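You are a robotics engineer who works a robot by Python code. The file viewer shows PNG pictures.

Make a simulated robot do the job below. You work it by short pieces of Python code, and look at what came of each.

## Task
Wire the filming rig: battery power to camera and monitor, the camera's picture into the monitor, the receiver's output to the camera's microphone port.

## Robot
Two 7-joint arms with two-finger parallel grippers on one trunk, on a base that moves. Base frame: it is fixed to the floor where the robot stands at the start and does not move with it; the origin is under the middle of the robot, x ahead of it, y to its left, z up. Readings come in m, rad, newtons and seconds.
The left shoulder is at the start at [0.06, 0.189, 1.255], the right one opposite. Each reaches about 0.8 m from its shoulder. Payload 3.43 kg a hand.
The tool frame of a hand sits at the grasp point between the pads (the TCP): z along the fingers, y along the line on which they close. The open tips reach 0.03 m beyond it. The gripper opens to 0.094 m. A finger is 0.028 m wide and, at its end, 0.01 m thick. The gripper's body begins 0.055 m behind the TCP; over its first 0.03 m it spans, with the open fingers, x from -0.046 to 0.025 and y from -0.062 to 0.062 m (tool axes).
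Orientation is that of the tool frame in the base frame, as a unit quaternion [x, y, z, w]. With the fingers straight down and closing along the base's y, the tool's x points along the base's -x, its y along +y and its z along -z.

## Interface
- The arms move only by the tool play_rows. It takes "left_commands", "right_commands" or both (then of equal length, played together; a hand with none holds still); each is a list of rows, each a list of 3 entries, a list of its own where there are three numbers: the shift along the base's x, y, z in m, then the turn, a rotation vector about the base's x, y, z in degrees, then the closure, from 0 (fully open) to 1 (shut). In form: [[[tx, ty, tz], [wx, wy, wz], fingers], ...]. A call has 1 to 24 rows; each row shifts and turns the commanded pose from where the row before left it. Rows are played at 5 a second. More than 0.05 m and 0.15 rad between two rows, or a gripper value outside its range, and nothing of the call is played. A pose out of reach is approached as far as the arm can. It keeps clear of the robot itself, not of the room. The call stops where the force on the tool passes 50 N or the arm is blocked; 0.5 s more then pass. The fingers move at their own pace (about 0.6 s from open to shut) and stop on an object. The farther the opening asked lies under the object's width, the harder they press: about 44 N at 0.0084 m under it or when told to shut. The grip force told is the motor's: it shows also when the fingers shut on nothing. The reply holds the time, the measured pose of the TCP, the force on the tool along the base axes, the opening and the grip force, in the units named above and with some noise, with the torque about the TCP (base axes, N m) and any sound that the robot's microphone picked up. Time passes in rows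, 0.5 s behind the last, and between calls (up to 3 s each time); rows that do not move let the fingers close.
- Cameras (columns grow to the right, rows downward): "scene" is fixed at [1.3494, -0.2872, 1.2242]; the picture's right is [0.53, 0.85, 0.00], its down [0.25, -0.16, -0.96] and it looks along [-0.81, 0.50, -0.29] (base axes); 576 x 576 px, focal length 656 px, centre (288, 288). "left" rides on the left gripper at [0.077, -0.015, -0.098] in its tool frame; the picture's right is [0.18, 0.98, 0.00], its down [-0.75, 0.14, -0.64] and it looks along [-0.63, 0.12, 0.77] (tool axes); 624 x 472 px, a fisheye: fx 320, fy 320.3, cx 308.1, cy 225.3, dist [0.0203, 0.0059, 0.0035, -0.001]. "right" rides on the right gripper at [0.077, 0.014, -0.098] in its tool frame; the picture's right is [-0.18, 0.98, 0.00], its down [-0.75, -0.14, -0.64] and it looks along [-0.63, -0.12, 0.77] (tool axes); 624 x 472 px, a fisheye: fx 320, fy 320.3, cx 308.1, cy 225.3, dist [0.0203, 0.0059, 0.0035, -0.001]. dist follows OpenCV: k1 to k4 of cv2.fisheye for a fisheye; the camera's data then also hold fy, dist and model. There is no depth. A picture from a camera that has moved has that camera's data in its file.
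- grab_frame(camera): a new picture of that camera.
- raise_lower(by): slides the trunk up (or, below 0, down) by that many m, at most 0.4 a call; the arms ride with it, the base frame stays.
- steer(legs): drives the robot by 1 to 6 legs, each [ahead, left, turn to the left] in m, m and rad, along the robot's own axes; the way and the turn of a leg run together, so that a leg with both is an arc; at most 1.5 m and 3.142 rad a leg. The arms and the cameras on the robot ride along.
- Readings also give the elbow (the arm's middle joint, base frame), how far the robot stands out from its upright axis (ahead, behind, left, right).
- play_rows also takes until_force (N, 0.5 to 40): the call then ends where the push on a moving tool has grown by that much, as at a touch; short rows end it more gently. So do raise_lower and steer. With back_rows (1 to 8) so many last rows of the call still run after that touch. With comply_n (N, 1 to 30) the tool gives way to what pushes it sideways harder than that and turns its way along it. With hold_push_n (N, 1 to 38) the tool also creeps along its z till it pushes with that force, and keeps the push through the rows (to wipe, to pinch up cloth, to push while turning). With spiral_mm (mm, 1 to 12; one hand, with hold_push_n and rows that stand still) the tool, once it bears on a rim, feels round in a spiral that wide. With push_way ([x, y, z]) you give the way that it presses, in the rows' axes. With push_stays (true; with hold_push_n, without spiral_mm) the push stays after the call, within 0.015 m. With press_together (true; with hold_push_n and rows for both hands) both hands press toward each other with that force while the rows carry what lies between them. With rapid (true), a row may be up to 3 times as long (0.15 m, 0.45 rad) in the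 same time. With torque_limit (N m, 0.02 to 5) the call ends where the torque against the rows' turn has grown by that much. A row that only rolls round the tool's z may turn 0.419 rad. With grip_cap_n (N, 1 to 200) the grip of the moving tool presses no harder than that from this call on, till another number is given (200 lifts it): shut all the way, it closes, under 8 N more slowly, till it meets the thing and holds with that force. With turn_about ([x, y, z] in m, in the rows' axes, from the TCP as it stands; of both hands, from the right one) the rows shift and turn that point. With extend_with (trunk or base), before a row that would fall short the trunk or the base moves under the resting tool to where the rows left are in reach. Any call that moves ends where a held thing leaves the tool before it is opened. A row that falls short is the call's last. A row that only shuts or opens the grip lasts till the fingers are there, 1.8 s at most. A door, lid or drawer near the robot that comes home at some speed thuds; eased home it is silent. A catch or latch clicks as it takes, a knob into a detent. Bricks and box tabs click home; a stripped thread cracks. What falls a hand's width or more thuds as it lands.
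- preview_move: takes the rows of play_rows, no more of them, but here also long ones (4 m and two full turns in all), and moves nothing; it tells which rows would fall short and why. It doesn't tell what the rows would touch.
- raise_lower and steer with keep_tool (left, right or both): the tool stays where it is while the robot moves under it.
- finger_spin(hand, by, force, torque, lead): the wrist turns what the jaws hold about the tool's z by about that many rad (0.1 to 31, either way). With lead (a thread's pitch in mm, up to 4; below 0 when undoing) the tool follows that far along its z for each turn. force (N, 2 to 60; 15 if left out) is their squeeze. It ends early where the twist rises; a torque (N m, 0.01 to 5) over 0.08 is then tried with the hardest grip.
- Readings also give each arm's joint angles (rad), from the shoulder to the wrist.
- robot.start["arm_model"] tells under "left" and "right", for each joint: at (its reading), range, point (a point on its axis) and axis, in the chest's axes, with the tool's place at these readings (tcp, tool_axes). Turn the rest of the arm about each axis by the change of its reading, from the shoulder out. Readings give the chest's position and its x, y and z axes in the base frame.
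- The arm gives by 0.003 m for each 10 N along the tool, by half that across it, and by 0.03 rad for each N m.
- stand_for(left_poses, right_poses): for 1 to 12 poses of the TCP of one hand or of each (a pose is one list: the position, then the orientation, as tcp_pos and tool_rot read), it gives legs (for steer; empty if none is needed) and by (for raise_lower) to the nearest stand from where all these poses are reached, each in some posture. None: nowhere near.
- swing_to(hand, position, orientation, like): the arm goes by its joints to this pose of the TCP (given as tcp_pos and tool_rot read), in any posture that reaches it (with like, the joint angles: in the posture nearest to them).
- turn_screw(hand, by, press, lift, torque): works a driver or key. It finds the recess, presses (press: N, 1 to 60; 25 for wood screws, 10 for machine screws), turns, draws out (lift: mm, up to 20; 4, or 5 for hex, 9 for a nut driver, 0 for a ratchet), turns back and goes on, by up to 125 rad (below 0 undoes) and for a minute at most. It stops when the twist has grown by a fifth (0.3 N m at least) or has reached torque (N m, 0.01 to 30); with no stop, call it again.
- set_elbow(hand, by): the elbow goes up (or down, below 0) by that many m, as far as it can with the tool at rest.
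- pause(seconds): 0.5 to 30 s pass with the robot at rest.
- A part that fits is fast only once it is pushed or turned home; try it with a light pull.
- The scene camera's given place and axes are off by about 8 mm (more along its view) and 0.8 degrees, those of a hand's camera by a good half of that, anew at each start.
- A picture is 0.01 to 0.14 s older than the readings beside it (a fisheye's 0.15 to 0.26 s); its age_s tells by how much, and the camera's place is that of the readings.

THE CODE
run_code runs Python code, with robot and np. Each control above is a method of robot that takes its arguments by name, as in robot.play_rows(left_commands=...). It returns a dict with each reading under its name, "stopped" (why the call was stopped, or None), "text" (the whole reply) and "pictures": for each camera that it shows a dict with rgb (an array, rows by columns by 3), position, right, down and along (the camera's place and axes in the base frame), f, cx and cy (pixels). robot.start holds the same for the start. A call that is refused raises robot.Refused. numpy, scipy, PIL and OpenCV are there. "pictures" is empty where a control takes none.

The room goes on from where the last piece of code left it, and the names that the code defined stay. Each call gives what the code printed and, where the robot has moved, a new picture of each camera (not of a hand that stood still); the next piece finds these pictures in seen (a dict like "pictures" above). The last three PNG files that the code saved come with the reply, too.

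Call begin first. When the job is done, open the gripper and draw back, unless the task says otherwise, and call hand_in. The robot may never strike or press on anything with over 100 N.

Request:
begin()

```text
The code runs in /workdir/runs/start0.
time_s: 0.0
left_tcp_pos: [0.4351, 0.3667, 1.1476]
left_tool_rot: [-0.001, 1.0, -0.002, 0.0]
left_force: [-0.6, 1.0, -0.9]
left_ft_torque: [-0.02, 0.02, 0.0]
left_finger_gap: 0.0941
left_grip_force: 0.1
left_joint angles: [0.442, 0.408, 0.244, 1.637, 0.0, 0.853, -0.442]
left_elbow: [0.2297, 0.2695, 1.5062]
right_tcp_pos: [0.2859, -0.0032, 1.2385]
right_tool_rot: [0.0, 1.0, 0.0, 0.0]
right_force: [0.4, -0.6, 0.5]
right_ft_torque: [-0.02, -0.02, -0.01]
right_finger_gap: 0.094
right_grip_force: 0.1
right_joint angles: [-0.684, 0.068, -0.042, 2.155, 0.0, 0.96, 0.684]
right_elbow: [0.0977, -0.1585, 1.5703]
trunk travel left (down, up): [-0.827, 0.163]
robot x, y, heading: [-0.0034, -0.0027, -0.001]
stands out: [0.488, 0.23, 0.428, 0.28]
chest position: [0.0011, 0.0013, 1.2533]
chest axes: [[1.0, 0.0, -0.0011], [0.0, 1.0, -0.0009], [0.0011, 0.0009, 1.0]]
at 0 s; pictures: scene, right, left
```

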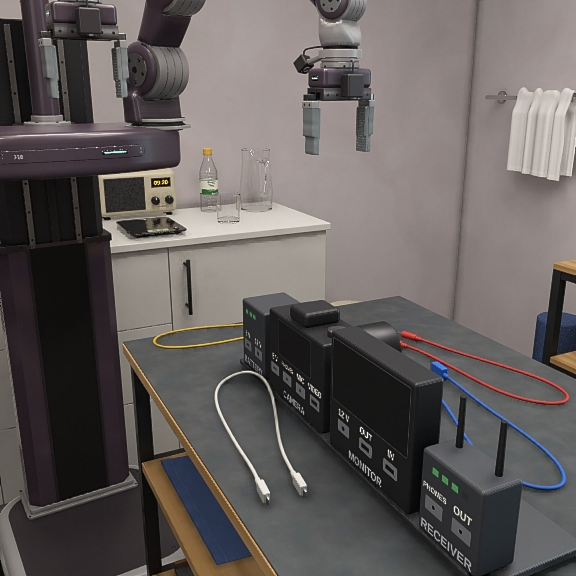

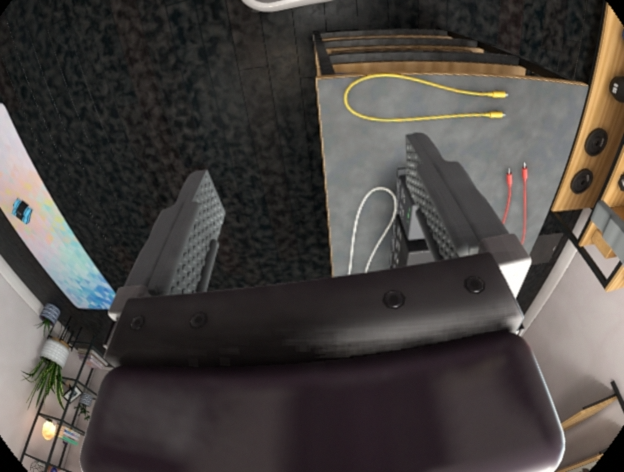

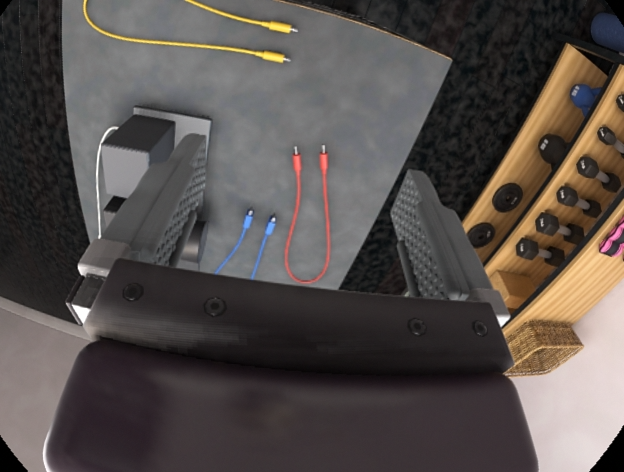

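```python
import numpy as np, cv2, json
from PIL import Image
print(robot.start.keys())
for k,v in robot.start.items():
    if k not in ('pictures','text'): print(k, v)
for k,p in robot.start['pictures'].items():
    print(k, {a:(b if a!='rgb' else b.shape) for a,b in p.items()})
def save(img,name,s=1,crop=None):
    if crop is not None:
        x0,y0,x1,y1=crop; img=img[y0:y1,x0:x1]
    im=Image.fromarray(img)
    if s!=1: im=im.resize((int(im.width*s),int(im.height*s)),Image.LANCZOS)
    im.save(name)
P=robot.start['pictures']
save(P['scene']['rgb'],'a.png',4,(200,270,450,520))
save(P['scene']['rgb'],'b.png',4,(330,320,576,576))
```

```text
dict_keys(['stopped', 'text', 'time_s', 'left_tcp_pos', 'left_tool_rot', 'left_force', 'left_ft_torque', 'left_finger_gap', 'left_grip_force', 'left_joint angles', 'left_elbow', 'right_tcp_pos', 'right_tool_rot', 'right_force', 'right_ft_torque', 'right_finger_gap', 'right_grip_force', 'right_joint angles', 'right_elbow', 'trunk travel left (down, up)', 'robot x, y, heading', 'stands out', 'chest position', 'chest axes', 'pictures', 'arm_model'])
stopped None
time_s 0.0
left_tcp_pos [0.4351, 0.3667, 1.1476]
left_tool_rot [-0.001, 1.0, -0.002, 0.0]
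left_force [-0.6, 1.0, -0.9]
left_ft_torque [-0.02, 0.02, 0.0]
left_finger_gap 0.0941
left_grip_force 0.1
left_joint angles [0.442, 0.408, 0.244, 1.637, 0.0, 0.853, -0.442]
left_elbow [0.2297, 0.2695, 1.5062]
right_tcp_pos [0.2859, -0.0032, 1.2385]
right_tool_rot [0.0, 1.0, 0.0, 0.0]
right_force [0.4, -0.6, 0.5]
right_ft_torque [-0.02, -0.02, -0.01]
right_finger_gap 0.094
right_grip_force 0.1
right_joint angles [-0.684, 0.068, -0.042, 2.155, 0.0, 0.96, 0.684]
right_elbow [0.0977, -0.1585, 1.5703]
trunk travel left (down, up) [-0.827, 0.163]
robot x, y, heading [-0.0034, -0.0027, -0.001]
stands out [0.488, 0.23, 0.428, 0.28]
chest position [0.0011, 0.0013, 1.2533]
chest axes [[1.0, 0.0, -0.0011], [0.0, 1.0, -0.0009], [0.0011, 0.0009, 1.0]]
arm_model {'left': {'at': [0.44087, 0.40788, 0.24347, 1.63712, 0.0, 0.85329, -0.44087], 'range': [[-2.25147, 2.25147], [-0.31416, 2.70526], [-0.45379, 1.65806], [0.03491, 2.56563], [-2.86234, 2.86234], [-2.00713, 0.95993], [-3.00197, 3.00197]], 'point': [[0.0588, 0.1878, -0.0994], [0.0587, 0.1877, 0.0006], [0.1154, 0.2144, 0.1465], [0.2273, 0.2672, 0.2519], [0.3069, 0.3047, 0.2212], [0.4324, 0.364, 0.1004], [0.4325, 0.364, 0.0304]], 'axis': [[-0.0011, -0.0009, 1.0], [-0.4267, 0.9044, 0.0004], [-0.4267, 0.9044, 0.0004], [-0.4267, 0.9044, 0.0004], [-0.6821, -0.322, 0.6565], [-0.4266, 0.9044, 0.0004], [-0.001, -0.0009, 1.0]], 'slides': [False, False, False, False, False, False, False], 'tcp': [0.4326, 0.3642, -0.1046], 'tool_axes': [[-1.0, 0.0001, -0.001], [0.0001, 1.0, 0.0009], [0.001, 0.0009, -1.0]]}, 'right': {'at': [-0.68347, 0.06754, -0.04189, 2.15601, 0.0, 0.95993, 0.68347], 'range': [[-2.25147, 2.25147], [-0.31416, 2.70526], [-0.45379, 1.65806], [0.03491, 2.56563], [-2.86234, 2.86234], [-2.00713, 0.95993], [-3.00197, 3.00197]], 'point':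 [[0.0588, -0.1899, -0.0997], [0.0587, -0.19, 0.0003], [0.0668, -0.1833, 0.1587], [0.0967, -0.159, 0.3166], [0.1671, -0.1017, 0.2955], [0.284, -0.0064, 0.1902], [0.2841, -0.0063, 0.1202]], 'axis': [[0.0011, 0.0009, -1.0], [-0.6315, 0.7753, 0.0], [-0.6315, 0.7753, 0.0], [-0.6315, 0.7753, 0.0], [0.6358, 0.5179, -0.5723], [-0.6316, 0.7753, 0.0], [0.0011, 0.0009, -1.0]], 'slides': [False, False, False, False, False, False, False], 'tcp': [0.2842, -0.0062, -0.0148], 'tool_axes': [[-1.0, -0.0001, -0.0011], [-0.0001, 1.0, 0.0009], [0.0011, 0.0009, -1.0]]}}
scene {'position': array([ 1.3494, -0.2872,  1.2242]), 'right': array([0.5282, 0.8491, 0.    ]), 'down': array([ 0.2497, -0.1553, -0.9558]), 'along': array([-0.8116,  0.5048, -0.2941]), 'f': 656.3, 'cx': 288.0, 'cy': 288.0, 'age_s': 0.052, 'rgb': (576, 576, 3)}
right {'position': array([0.211 , 0.0103, 1.3379]), 'right': array([ 0.1845,  0.9828, -0.0023]), 'down': array([ 0.754 , -0.1401,  0.6419]), 'along': array([ 0.6305, -0.1202, -0.7668]), 'f': 320.0, 'cx': 308.1, 'cy': 225.3, 'fy': 320.3, 'dist': array([ 0.0203,  0.0059,  0.0035, -0.001 ]), 'model': 'fisheye', 'age_s': 0.195, 'rgb': (472, 624, 3)}
left {'position': array([0.358 , 0.3527, 1.2477]), 'right': array([-1.846e-01,  9.828e-01, -5.000e-04]), 'down': array([0.7549, 0.1421, 0.6402]), 'along': array([ 0.6293,  0.1178, -0.7682]), 'f': 320.0, 'cx': 308.1, 'cy': 225.3, 'fy': 320.3, 'dist': array([ 0.0203,  0.0059,  0.0035, -0.001 ]), 'model': 'fisheye', 'age_s': 0.162, 'rgb': (472, 624, 3)}
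at 0 s; pictures: a.png, b.png
```

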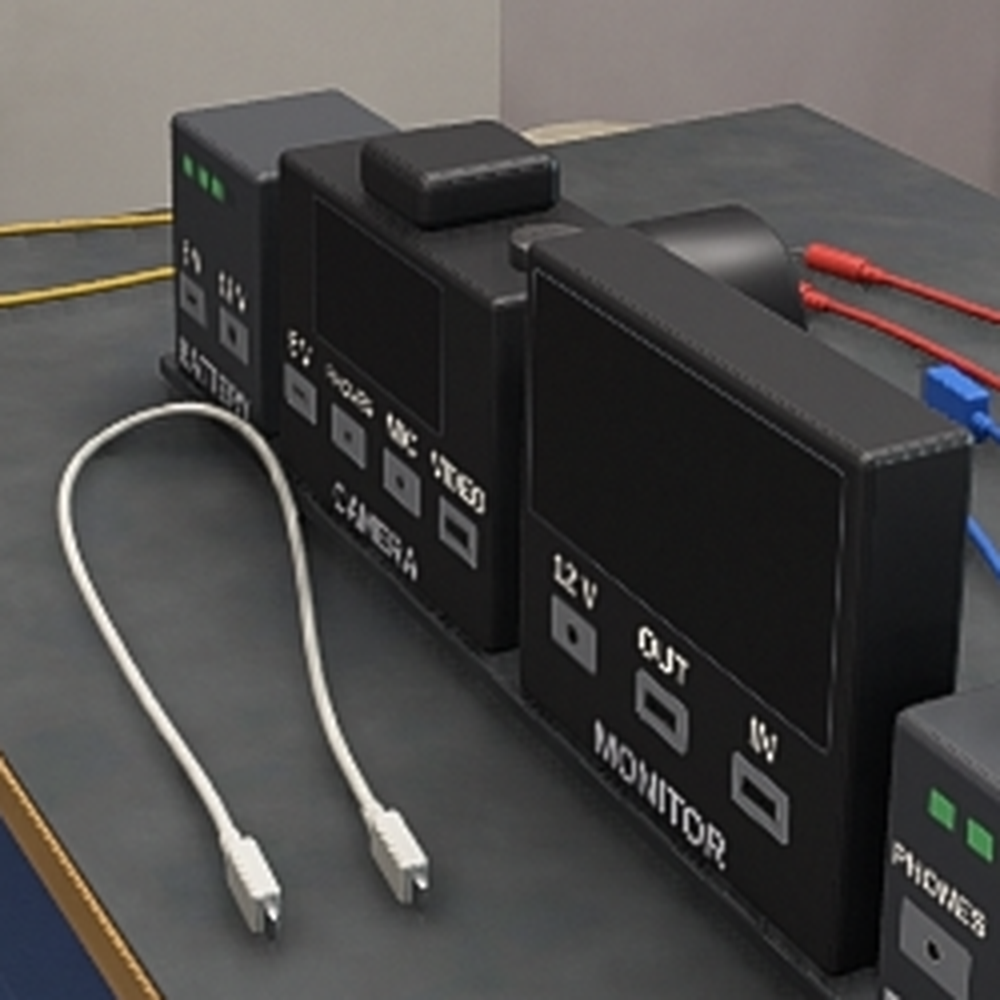

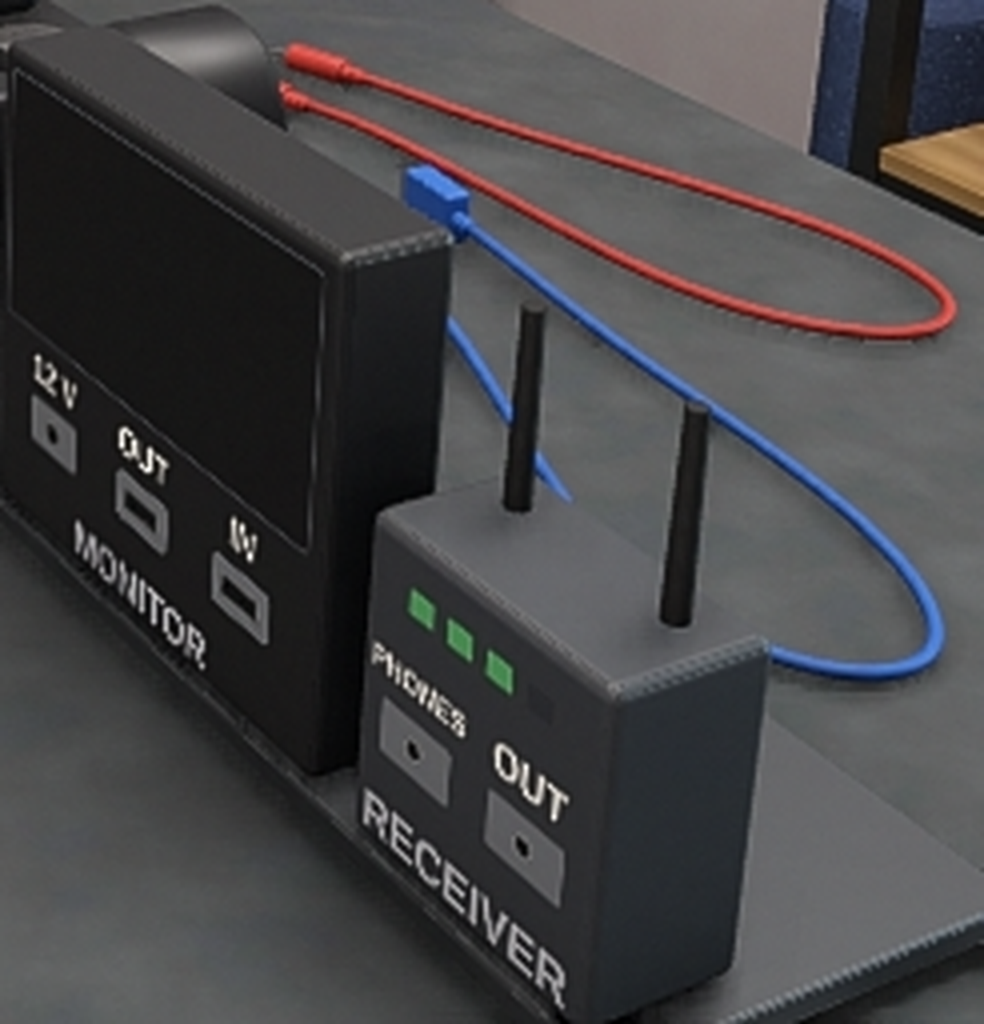

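```python
from scipy.spatial.transform import Rotation as Rot
def ray(p,u,v):
    if p.get('model')=='fisheye':
        x=(u-p['cx'])/p['f']; y=(v-p['cy'])/p['fy']
        td=np.hypot(x,y); th=td; k=p['dist']
        for _ in range(20):
            f=th*(1+k[0]*th**2+k[1]*th**4+k[2]*th**6+k[3]*th**8)-td
            df=1+3*k[0]*th**2+5*k[1]*th**4+7*k[2]*th**6+9*k[3]*th**8
            th-=f/df
        s=np.sin(th)/td if td>1e-9 else 1
        d=np.array([x*s,y*s,np.cos(th)])
    else:
        d=np.array([(u-p['cx'])/p['f'],(v-p['cy'])/p['f'],1.]); d/=np.linalg.norm(d)
    R=np.array([p['right'],p['down'],p['along']]).T
    w=R@d
    return np.array(p['position'],float), w/np.linalg.norm(w)
def proj(p,X):
    X=np.atleast_2d(np.array(X,float))
    R=np.array([p['right'],p['down'],p['along']])
    c=(X-np.array(p['position']))@R.T
    if p.get('model')=='fisheye':
        r=np.hypot(c[:,0],c[:,1]); th=np.arctan2(r,c[:,2]); k=p['dist']
        td=th*(1+k[0]*th**2+k[1]*th**4+k[2]*th**6+k[3]*th**8)
        s=td/np.maximum(r,1e-12)
        o=np.stack([p['cx']+p['f']*c[:,0]*s,p['cy']+p['fy']*c[:,1]*s],1)
    else:
        o=np.stack([p['cx']+p['f']*c[:,0]/c[:,2],p['cy']+p['f']*c[:,1]/c[:,2]],1)
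    return o if len(o)>1 else o[0]
def tri(obs):
    A=np.zeros((3,3)); b=np.zeros(3); rs=[]
    for p,u,v in obs:
        o,d=ray(p,u,v); M=np.eye(3)-np.outer(d,d); A+=M; b+=M@o; rs.append((o,d))
    X=np.linalg.solve(A,b)
    return X,[round(float(np.linalg.norm(np.cross(X-o,d))),4) for o,d in rs]
def onplane(p,u,v,val,ax=2):
    o,d=ray(p,u,v); t=(val-o[ax])/d[ax]; return o+t*d
np.set_printoptions(precision=4,suppress=True,linewidth=160)
S,L,R_=P['scene'],P['left'],P['right']
print('red tip',tri([(L,324,146),(R_,525,163),(S,401,333)]))
print('corner far-left',tri([(L,452,60),(R_,588,84),(S,399,296)]))
print('corner near',tri([(R_,317,77),(S,123,342)]))
print('yellow tip',tri([(L,298,30),(R_,508,95)]))
X,_=tri([(R_,317,77),(S,123,342)])
zt=X[2]
for n,(u,v) in dict(w1=(268,503),w2=(305,495),wloop=(248,371),edge=(268,575),redloop=(568,398),blueloop=(566,480),blue=(440,371),base_near=(200+160/4,270+372/4),monL=(330,444),monR=(408,513),recL=(420,528),recR=(478,575),yl=(154,340)).items():
    print(n,onplane(S,u,v,zt))
```

```text
red tip (array([0.5602, 0.4183, 0.8166]), [0.0052, 0.0069, 0.0118])
corner far-left (array([0.3877, 0.5652, 0.8092]), [0.0036, 0.0088, 0.0122])
corner near (array([0.3389, 0.0084, 0.817 ]), [0.0087, 0.0087])
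yellow tip (array([0.4009, 0.3463, 0.814 ]), [0.0022, 0.0022])
w1 [ 0.8493 -0.0002  0.817 ]
w2 [0.8577 0.0395 0.817 ]
wloop [0.5525 0.138  0.817 ]
edge [ 0.9386 -0.0522  0.817 ]
redloop [0.8615 0.4665 0.817 ]
blueloop [0.9841 0.294  0.817 ]
blue [0.7041 0.3818 0.817 ]
base_near [0.5199 0.1418 0.817 ]
monL [0.7883 0.1207 0.817 ]
monR [0.9372 0.1102 0.817 ]
recL [0.961  0.1042 0.817 ]
recR [1.0352 0.1032 0.817 ]
yl [0.3589 0.0641 0.817 ]
at 0 s; pictures: none, as the robot has not moved
```

```python
last=dict(robot.start)
def upd(r):
    global last
    for k,v in r.items():
        if k not in('pictures',): last[k]=v
    return r
grip={'left':0.0,'right':0.0}
def pose(h):
    return np.array(last[h+'_tcp_pos'],float), Rot.from_quat(last[h+'_tool_rot'])
def rows_to(h,p1,R1,g=None,step=0.04,astep=0.13,p0=None,R0=None):
    if p0 is None: p0,R0=pose(h)
    if g is None: g=grip[h]
    d=np.array(p1,float)-p0
    w=(R1*R0.inv()).as_rotvec() if R1 is not None else np.zeros(3)
    n=int(max(1,np.ceil(np.linalg.norm(d)/step),np.ceil(np.linalg.norm(w)/astep)))
    return [[(d/n).tolist(),np.degrees(w/n).tolist(),float(g)] for _ in range(n)]
def play(h,rows,**kw):
    r=None
    for i in range(0,len(rows),24):
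        r=upd(robot.play_rows(**{h+'_commands':rows[i:i+24]},**kw))
        grip[h]=rows[i:i+24][-1][2]
        if r['stopped']: print('STOPPED:',r['stopped']); break
    return r
def move(h,p1,R1=None,g=None,step=0.04,astep=0.13,**kw):
    r=play(h,rows_to(h,p1,R1,g,step,astep),**kw)
    p,R=pose(h)
    e=np.degrees((R1*R.inv()).magnitude()) if R1 is not None else 0
    print(h,'at',p,'err mm',np.round((p-np.array(p1))*1000,1),'deg',round(e,1),'F',last[h+'_force'],'gap',last[h+'_finger_gap'])
    return r
def toolR(yaw,tilt):
    # yaw: heading (deg) that the camera looks toward; tilt: fingers lean toward that heading from straight down
    return Rot.from_euler('z',yaw,degrees=True)*Rot.from_euler('y',-tilt,degrees=True)*Rot.from_quat([0,1,0,0])
print(toolR(0,30).as_matrix())
r=robot.preview_move(left_commands=rows_to('left',[0.47,0.38,0.95],toolR(0,0)))
print(r['text'])
r=move('left',[0.47,0.38,0.95],toolR(0,0))
print(r['text'])
```

```text
[[-0.866  0.     0.5  ]
 [ 0.     1.     0.   ]
 [-0.5    0.    -0.866]]
every row is in reach
left at [0.4698 0.379  0.9509] err mm [-0.2 -1.   0.9] deg 0.3 F [0.5, 0.4, 0.1] gap 0.0941
time_s: 1.9
left_tcp_pos: [0.4698, 0.379, 0.9509]
left_tool_rot: [-0.001, 1.0, 0.0, -0.002]
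left_force: [0.5, 0.4, 0.1]
left_ft_torque: [0.0, 0.03, -0.01]
left_finger_gap: 0.0941
left_grip_force: 0.0
left_joint angles: [0.433, 0.885, 0.363, 1.367, -0.007, 0.529, -0.426]
left_elbow: [0.319, 0.3032, 1.3745]
right_tcp_pos: [0.2866, -0.0046, 1.2394]
right_tool_rot: [0.0, 1.0, 0.0, 0.0]
right_force: [0.1, -0.3, 0.2]
right_ft_torque: [0.02, 0.02, -0.01]
right_finger_gap: 0.094
right_grip_force: 0.0
right_joint angles: [-0.684, 0.066, -0.042, 2.159, 0.0, 0.96, 0.684]
right_elbow: [0.0977, -0.1585, 1.5703]
left joints allow a turn about the tool's z of: [2.443, -3.316]
trunk travel left (down, up): [-0.827, 0.163]
robot x, y, heading: [-0.0034, -0.0027, -0.001]
stands out: [0.523, 0.23, 0.441, 0.28]
chest position: [0.0011, 0.0013, 1.2533]
chest axes: [[1.0, 0.0, -0.001], [0.0, 1.0, -0.0009], [0.001, 0.0009, 1.0]]
at 2 s; pictures: scene, left
```

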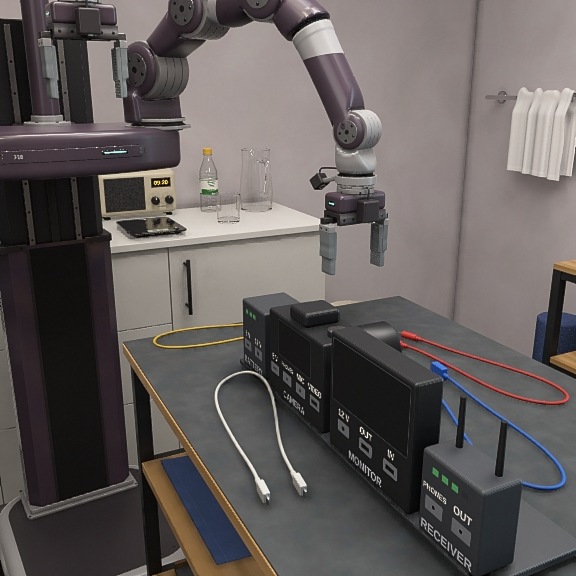

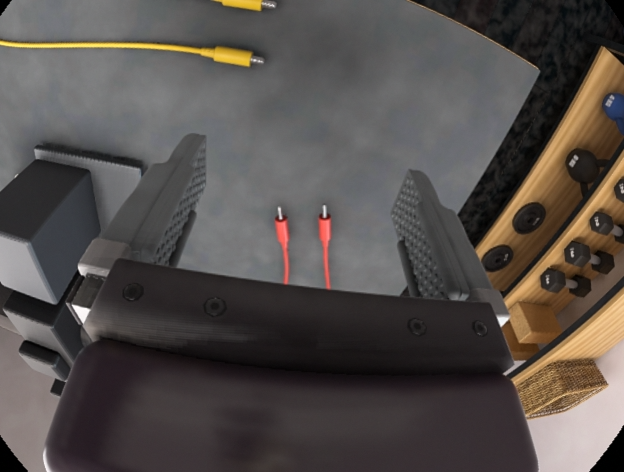

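```python
PIC={}
PIC['L0']=L; PIC['R0']=R_; PIC['S0']=S; PIC['L1']=seen['left']
def shot(cam,name=None,wait=0.5):
    if wait: upd(robot.pause(seconds=wait))
    r=robot.grab_frame(camera=cam)
    p=r['pictures'][cam]
    p=dict(p)
    if cam in('left','right'):
        p['tcp']=pose(cam)
    if name: PIC[name]=p
    return p
move('left',[0.40,0.33,0.89],toolR(0,0))
p=shot('left','Ly'); save(p['rgb'],'a.png',2)
move('left',[0.55,0.40,0.89],toolR(0,0))
p=shot('left','Lr'); save(p['rgb'],'b.png',2)
move('left',[0.60,0.38,0.93],toolR(0,0))
print(robot.preview_move(left_commands=rows_to('left',[0.67,0.37,0.91],toolR(0,0)))['text'])
```

```text
left at [0.3996 0.3304 0.8923] err mm [-0.4  0.4  2.3] deg 0.3 F [0.0, -0.1, -0.4] gap 0.0941
left at [0.5498 0.3994 0.8889] err mm [-0.2 -0.6 -1.1] deg 0.6 F [-0.6, 0.1, 0.3] gap 0.0941
left at [0.5906 0.3832 0.9226] err mm [-9.4  3.2 -7.4] deg 0.5 F [-0.5, 0.1, 0.4] gap 0.0941
left hand would fall short: row 1, 2, 3 (row 1: joint 6 at its end (1 is at the shoulder); short by 0.026 m and 0.0 rad; no clear posture reaches the last pose from here; it does with the base 0.2 m ahead and 0.0 to the left; with extend_with the robot looks for a place from which the rows are in reach)
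at 7 s; pictures: scene, left, a.png, b.png
```

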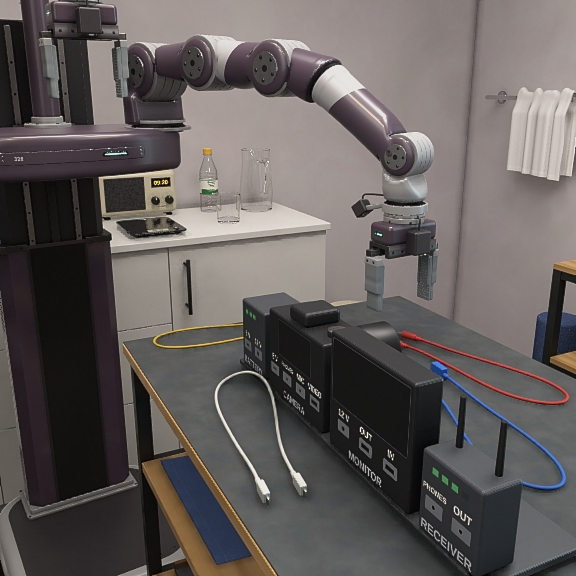

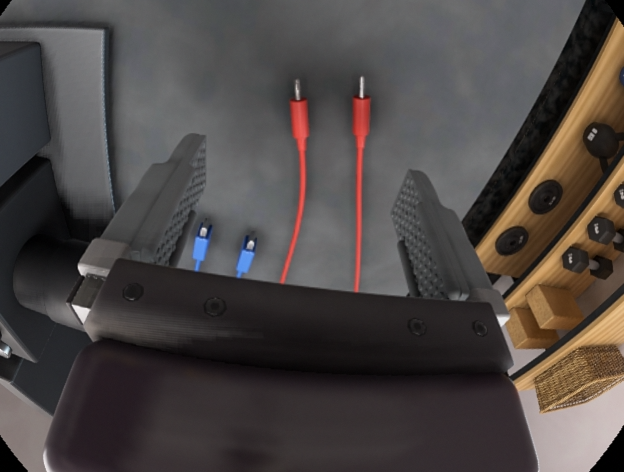

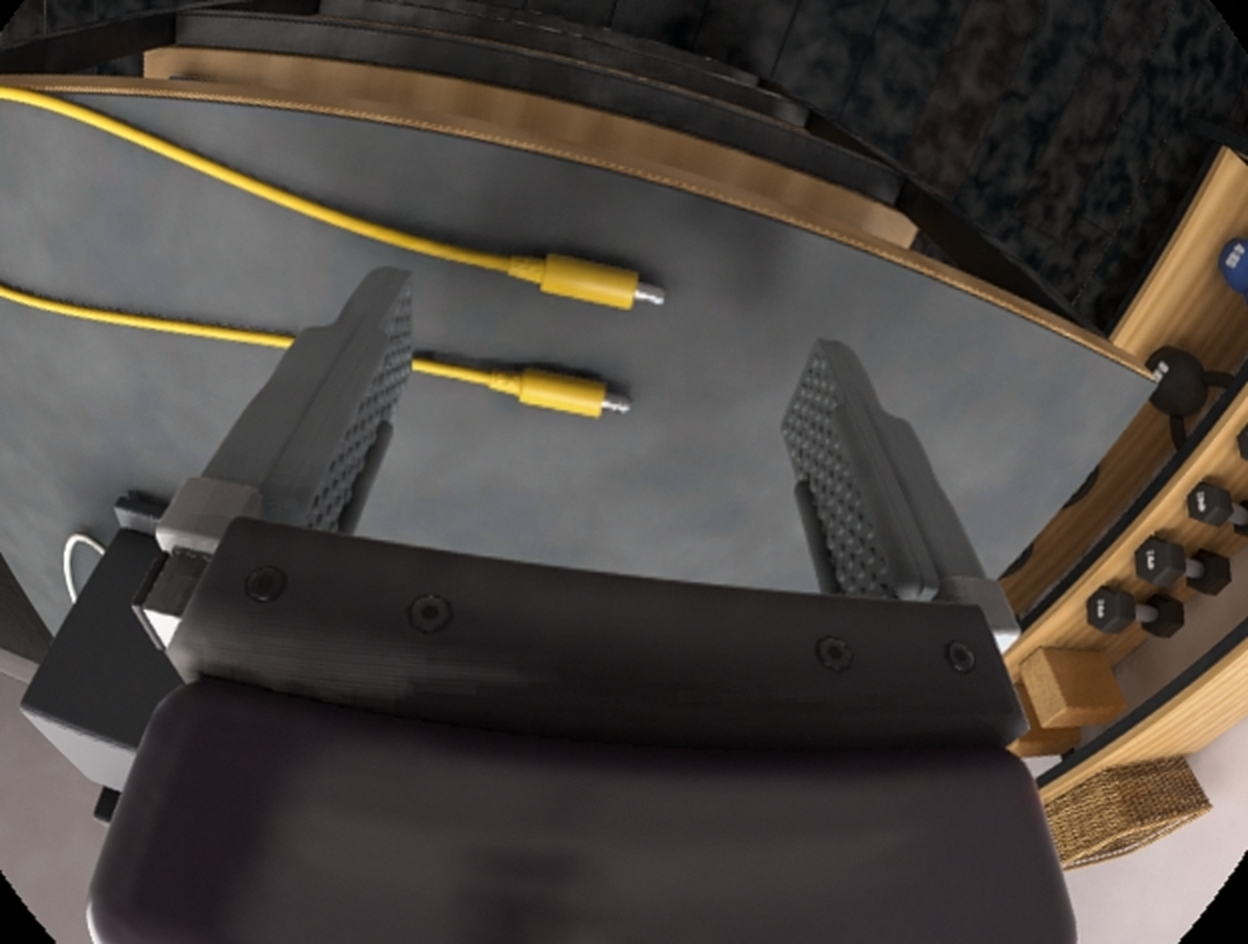

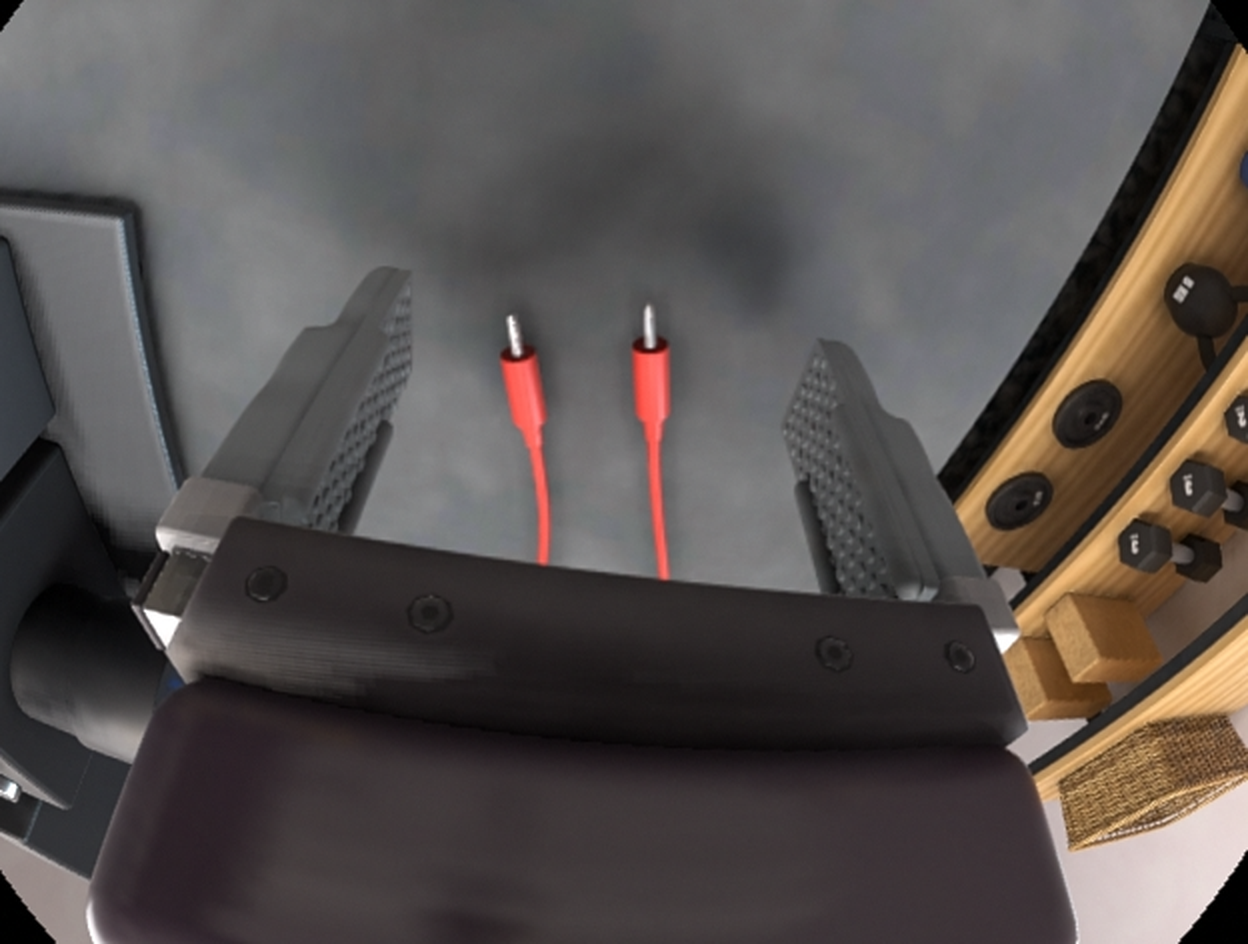

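```python
PIC['Lr2']=seen['left']
def zoom(p,c,half=40,s=10,name='a.png',grid=10,marks=None):
    img=p['rgb']; H,W=img.shape[:2]
    hx,hy=(half,half) if np.isscalar(half) else half
    x0=int(max(0,round(c[0])-hx)); y0=int(max(0,round(c[1])-hy)); x1=int(min(W,round(c[0])+hx)); y1=int(min(H,round(c[1])+hy))
    im=cv2.resize(img[y0:y1,x0:x1],None,fx=s,fy=s,interpolation=cv2.INTER_CUBIC)
    im=np.ascontiguousarray(im)
    f=lambda u,v:(int(round((u-x0+0.5)*s-0.5)),int(round((v-y0+0.5)*s-0.5)))
    if grid:
        for u in range((x0//grid+1)*grid,x1,grid):
            a=f(u,y0)[0]; cv2.line(im,(a,0),(a,8),(0,255,255),1); cv2.putText(im,str(u),(a-14,22),cv2.FONT_HERSHEY_SIMPLEX,0.42,(0,255,255),1)
        for v in range((y0//grid+1)*grid,y1,grid):
            a=f(x0,v)[1]; cv2.line(im,(0,a),(8,a),(0,255,255),1); cv2.putText(im,str(v),(10,a+4),cv2.FONT_HERSHEY_SIMPLEX,0.42,(0,255,255),1)
            for u in range((x0//grid+1)*grid,x1,grid):
                cv2.circle(im,f(u,v),1,(0,255,255),-1)
    if marks is not None:
        for m in marks:
            if isinstance(m,tuple) and len(m)==2 and isinstance(m[1],tuple):
                pts=np.array([f(*q) for q in np.atleast_2d(m[0])],np.int32)
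                if len(pts)>1: cv2.polylines(im,[pts],False,m[1],1,cv2.LINE_AA)
                else: cv2.drawMarker(im,tuple(map(int,pts[0])),m[1],cv2.MARKER_CROSS,12,1)
            else: cv2.drawMarker(im,f(*m),(255,0,255),cv2.MARKER_CROSS,12,1)
    if name: Image.fromarray(im).save(name)
    return im
zoom(PIC['Lr2'],(226,248),45,10,'a.png')
zoom(PIC['Ly'],(285,168),55,9,'b.png')
zoom(PIC['Lr'],(290,190),55,9,'c.png')
print(tri([(PIC['Lr'],324.5,152.5),(PIC['Lr2'],362,76),(PIC['L1'],324.5,205.5)]))
print(tri([(PIC['Lr'],256,157.5),(PIC['Lr2'],296.5,80),(PIC['L1'],279.5,207)]))
print(tri([(PIC['Ly'],314,203),(PIC['L1'],264,62)]))
```

```text
(array([0.5548, 0.4096, 0.8239]), [0.0011, 0.0005, 0.0007])
(array([0.5664, 0.3708, 0.8205]), [0.0012, 0.0004, 0.0008])
(array([0.4405, 0.3424, 0.8233]), [0.0001, 0.0001])
at 7 s; pictures: a.png, b.png, c.png
```

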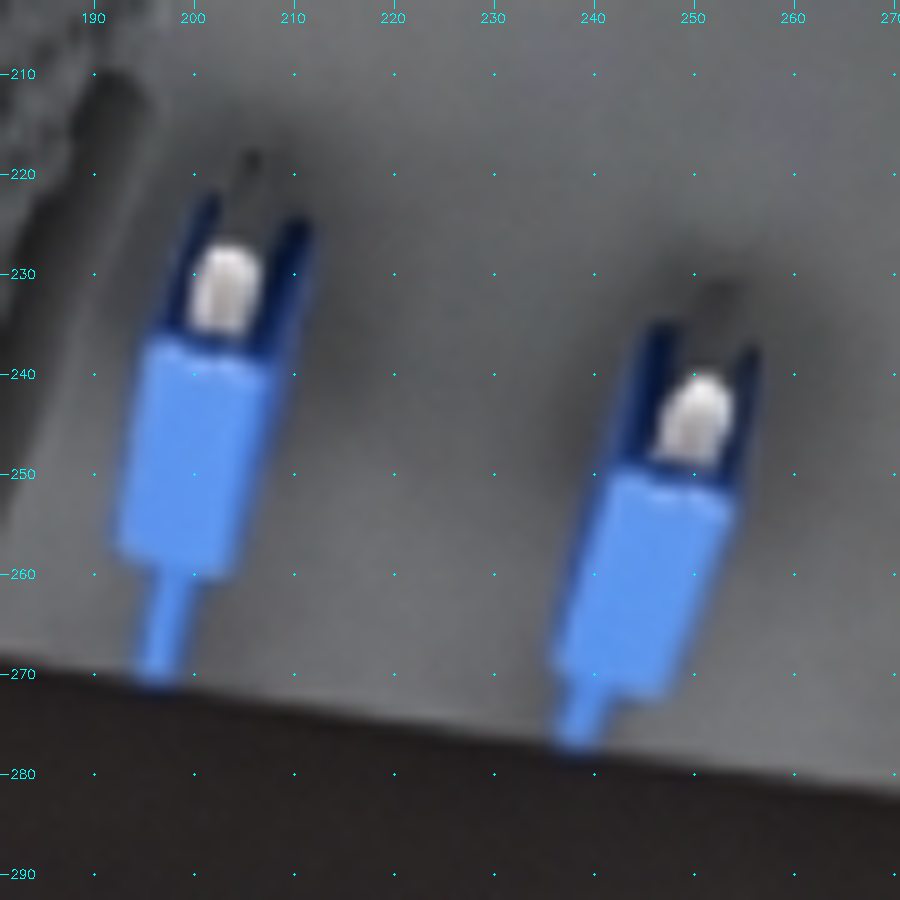

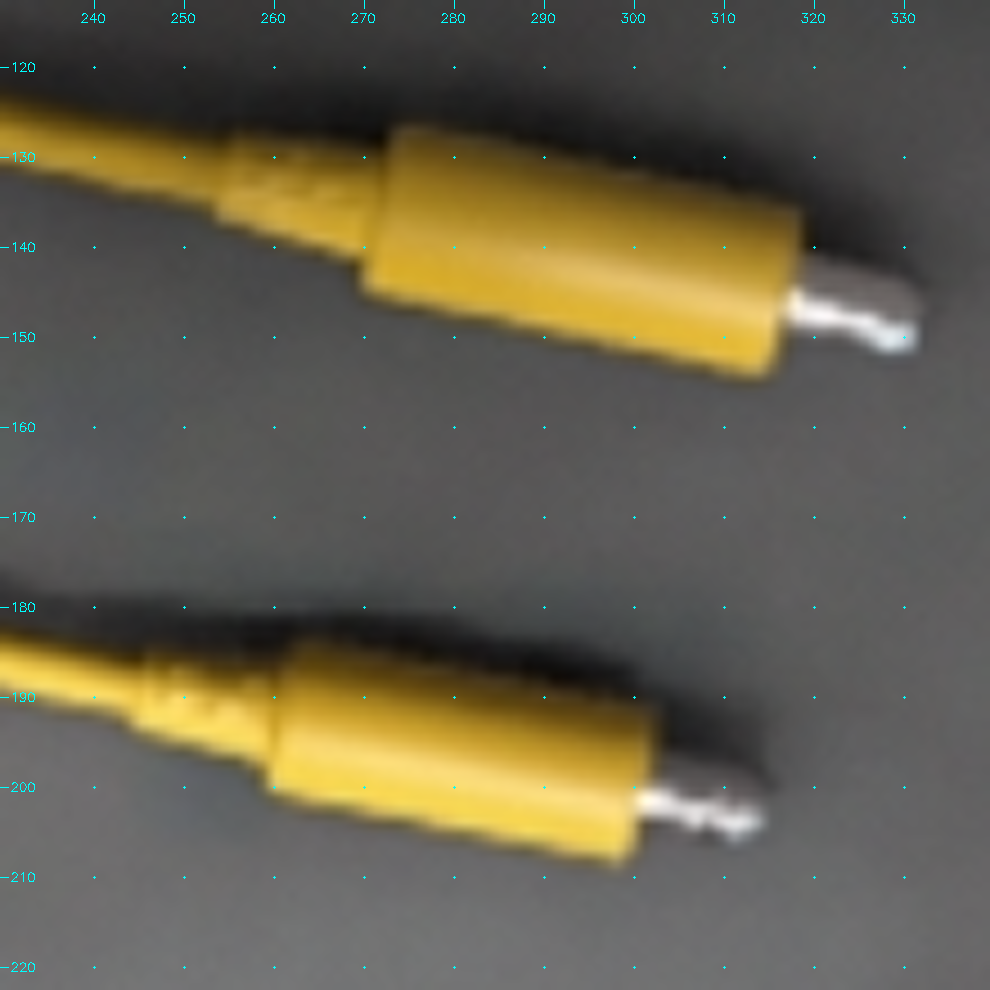

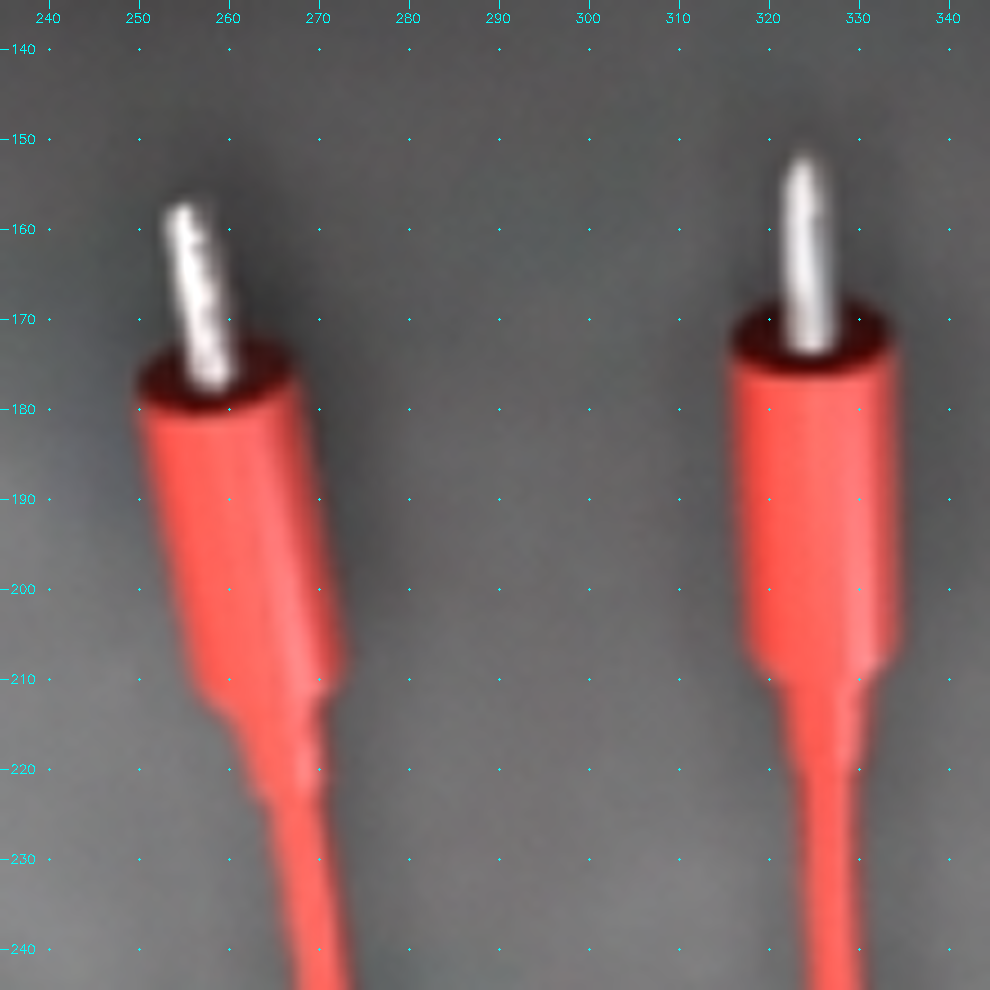

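```python
for n,(u,v) in dict(b1f=(201.5,238),b1r=(198,259.5),b2f=(247.5,251),b2r=(242,271)).items():
    print(n,onplane(PIC['Lr2'],u,v,0.818+0.02))
move('left',[0.50,0.36,1.02],toolR(0,0))
move('left',[0.36,0.22,1.16],toolR(0,0))
print(last['stands out'])
r=upd(robot.steer(legs=[[0,-0.55,0]]))
print(r['text'])
p=shot('right','Ra'); save(p['rgb'],'a.png',1.5)
```

```text
b1f [0.6956 0.3151 0.838 ]
b1r [0.7221 0.3107 0.838 ]
b2f [0.7029 0.3535 0.838 ]
b2r [0.7287 0.35   0.838 ]
left at [0.4971 0.3572 1.0208] err mm [-2.9 -2.8  0.8] deg 0.3 F [0.0, 1.0, 0.1] gap 0.0941
left at [0.363  0.2215 1.1601] err mm [3.  1.5 0.1] deg 0.3 F [0.1, 0.3, -0.1] gap 0.0941
[0.409, 0.23, 0.283, 0.28]
time_s: 14.0
left_tcp_pos: [0.3611, -0.3123, 1.1596]
left_tool_rot: [-0.006, 1.0, -0.002, -0.001]
left_force: [-0.9, 0.8, 0.7]
left_ft_torque: [-0.03, 0.04, 0.03]
left_finger_gap: 0.0941
left_grip_force: 0.1
left_joint angles: [0.106, 0.155, 0.15, 2.152, 0.005, 0.688, -0.11]
left_elbow: [0.1652, -0.3394, 1.5558]
right_tcp_pos: [0.2896, -0.5386, 1.2382]
right_tool_rot: [-0.006, 1.0, -0.002, -0.002]
right_force: [0.1, 0.9, -0.5]
right_ft_torque: [0.02, 0.0, 0.05]
right_finger_gap: 0.094
right_grip_force: 0.0
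right_joint angles: [-0.682, 0.066, -0.037, 2.152, 0.0, 0.962, 0.682]
right_elbow: [0.101, -0.6965, 1.5684]
trunk travel left (down, up): [-0.827, 0.163]
robot x, y, heading: [0.0005, -0.5373, 0.009]
stands out: [0.409, 0.23, 0.285, 0.279]
chest position: [0.0039, -0.5363, 1.2544]
chest axes: [[1.0, 0.0095, -0.0008], [-0.0095, 1.0, -0.0021], [0.0008, 0.0021, 1.0]]
at 15 s; pictures: scene, right, left, a.png
```

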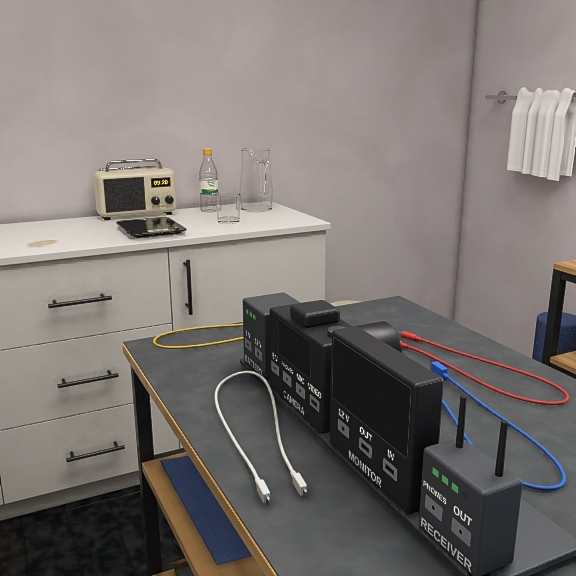

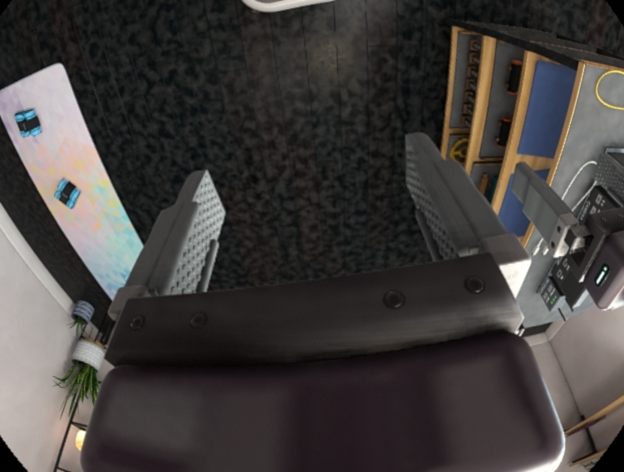

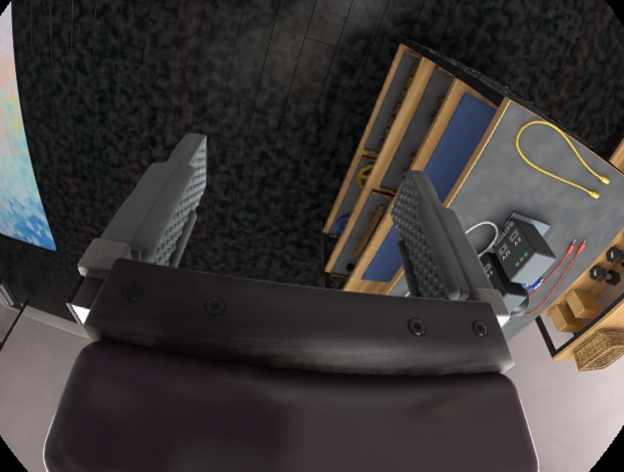

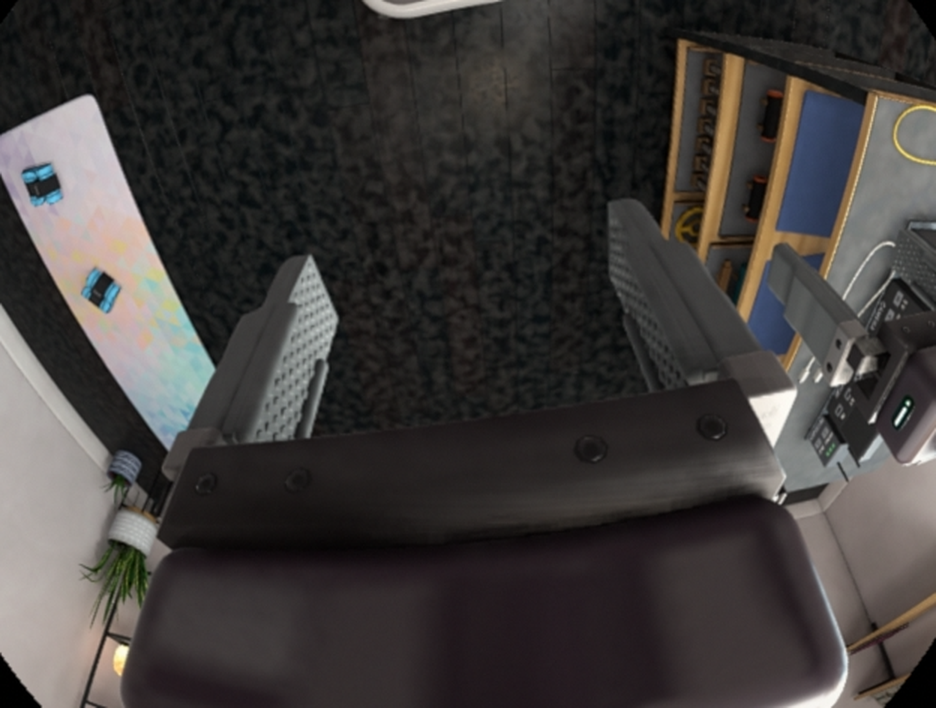

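```python
print('mat',onplane(PIC['Ra'],62,65,0),onplane(PIC['Ra'],140,240,0),'base front',onplane(PIC['Ra'],290,10,0.25), 'leg',onplane(PIC['Ra'],451,24,0))
def base():
    return np.array(last['robot x, y, heading'],float)
def drive_to(x,y,hd=None,**kw):
    b=base(); d=np.array([x-b[0],y-b[1]]); c,s=np.cos(b[2]),np.sin(b[2])
    legs=[]
    if np.linalg.norm(d)>0.003: legs.append([float(c*d[0]+s*d[1]),float(-s*d[0]+c*d[1]),0])
    if hd is not None:
        a=(np.radians(hd)-b[2]+np.pi)%(2*np.pi)-np.pi
        if abs(a)>0.01: legs.append([0,0,float(a)])
    r=upd(robot.steer(legs=legs,**kw))
    print('base',base(),np.degrees(base()[2]).round(1),r['stopped'],last['stands out'])
    return r
r=drive_to(0.80,-0.54,85)
print(r['text'])
```

```text
mat [ 0.1352 -1.7004  0.    ] [ 1.2478 -1.7776  0.    ] base front [ 0.2359 -0.59    0.25  ] leg [0.3637 0.0355 0.    ]
base [ 0.8043 -0.5408  1.484 ] 85.0 None [0.408, 0.262, 0.284, 0.28]
time_s: 22.4
left_tcp_pos: [0.6141, -0.1658, 1.16]
left_tool_rot: [-0.676, 0.737, -0.003, 0.002]
left_force: [-0.6, 0.6, -0.5]
left_ft_torque: [0.04, -0.03, 0.02]
left_finger_gap: 0.0941
left_grip_force: 0.1
left_joint angles: [0.108, 0.154, 0.15, 2.152, 0.005, 0.688, -0.112]
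left_elbow: [0.6153, -0.3637, 1.5525]
right_tcp_pos: [0.8321, -0.2602, 1.2391]
right_tool_rot: [-0.676, 0.737, -0.001, -0.001]
right_force: [-0.6, 0.4, -1.1]
right_ft_torque: [0.0, 0.01, -0.01]
right_finger_gap: 0.094
right_grip_force: 0.0
right_joint angles: [-0.684, 0.066, -0.037, 2.152, 0.0, 0.963, 0.684]
right_elbow: [0.9678, -0.4617, 1.5717]
trunk travel left (down, up): [-0.827, 0.163]
robot x, y, heading: [0.8043, -0.5408, 1.484]
stands out: [0.408, 0.262, 0.284, 0.28]
chest position: [0.8012, -0.5429, 1.2556]
chest axes: [[0.0875, 0.9962, -0.0007], [-0.9962, 0.0875, -0.0008], [-0.0007, 0.0008, 1.0]]
at 22 s; pictures: scene, right, left
```

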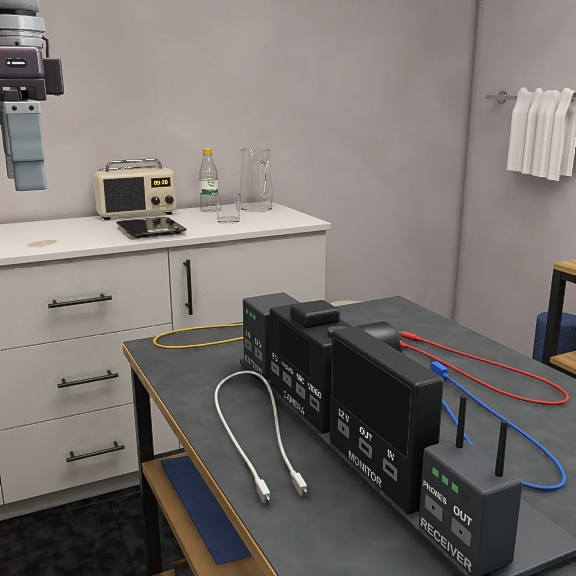

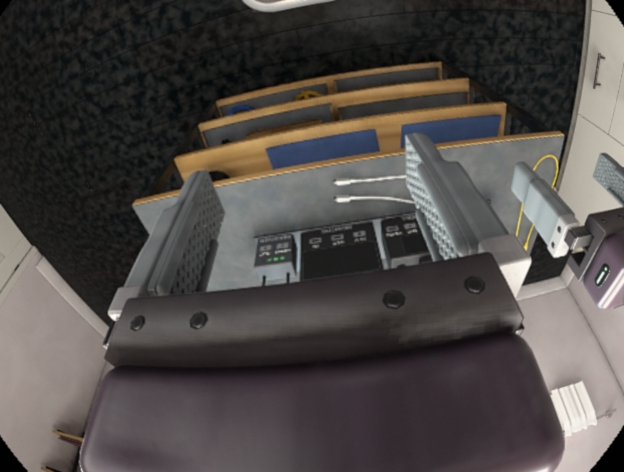

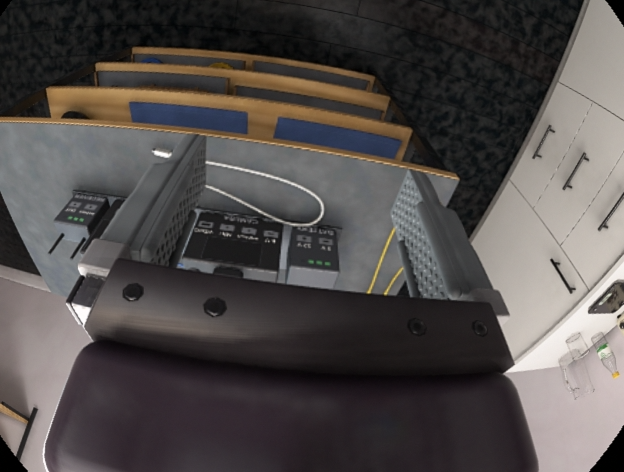

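```python
r=upd(robot.raise_lower(by=-0.10)); print(r['stopped'],last['chest position'])
def prev(h,p1,R1):
    t=robot.preview_move(**{h+'_commands':rows_to(h,p1,R1,step=0.1,astep=0.3)})['text']; print('preview:',t); return 'every row is in reach' in t
for tgt in ([0.60,0.04,0.91],):
    if prev('left',tgt,toolR(85,30)): move('left',tgt,toolR(85,30))
p=shot('left','P1'); save(p['rgb'],'a.png',2)
print(last['left_joint angles'])
```

```text
None [0.8034, -0.5435, 1.1539]
preview: every row is in reach
left at [0.6002 0.0408 0.9073] err mm [ 0.2  0.8 -2.7] deg 0.4 F [0.2, 0.2, -0.2] gap 0.0941
[0.159, 0.433, 0.956, 1.168, 0.866, 0.099, -0.997]
at 26 s; pictures: scene, right, left, a.png
```

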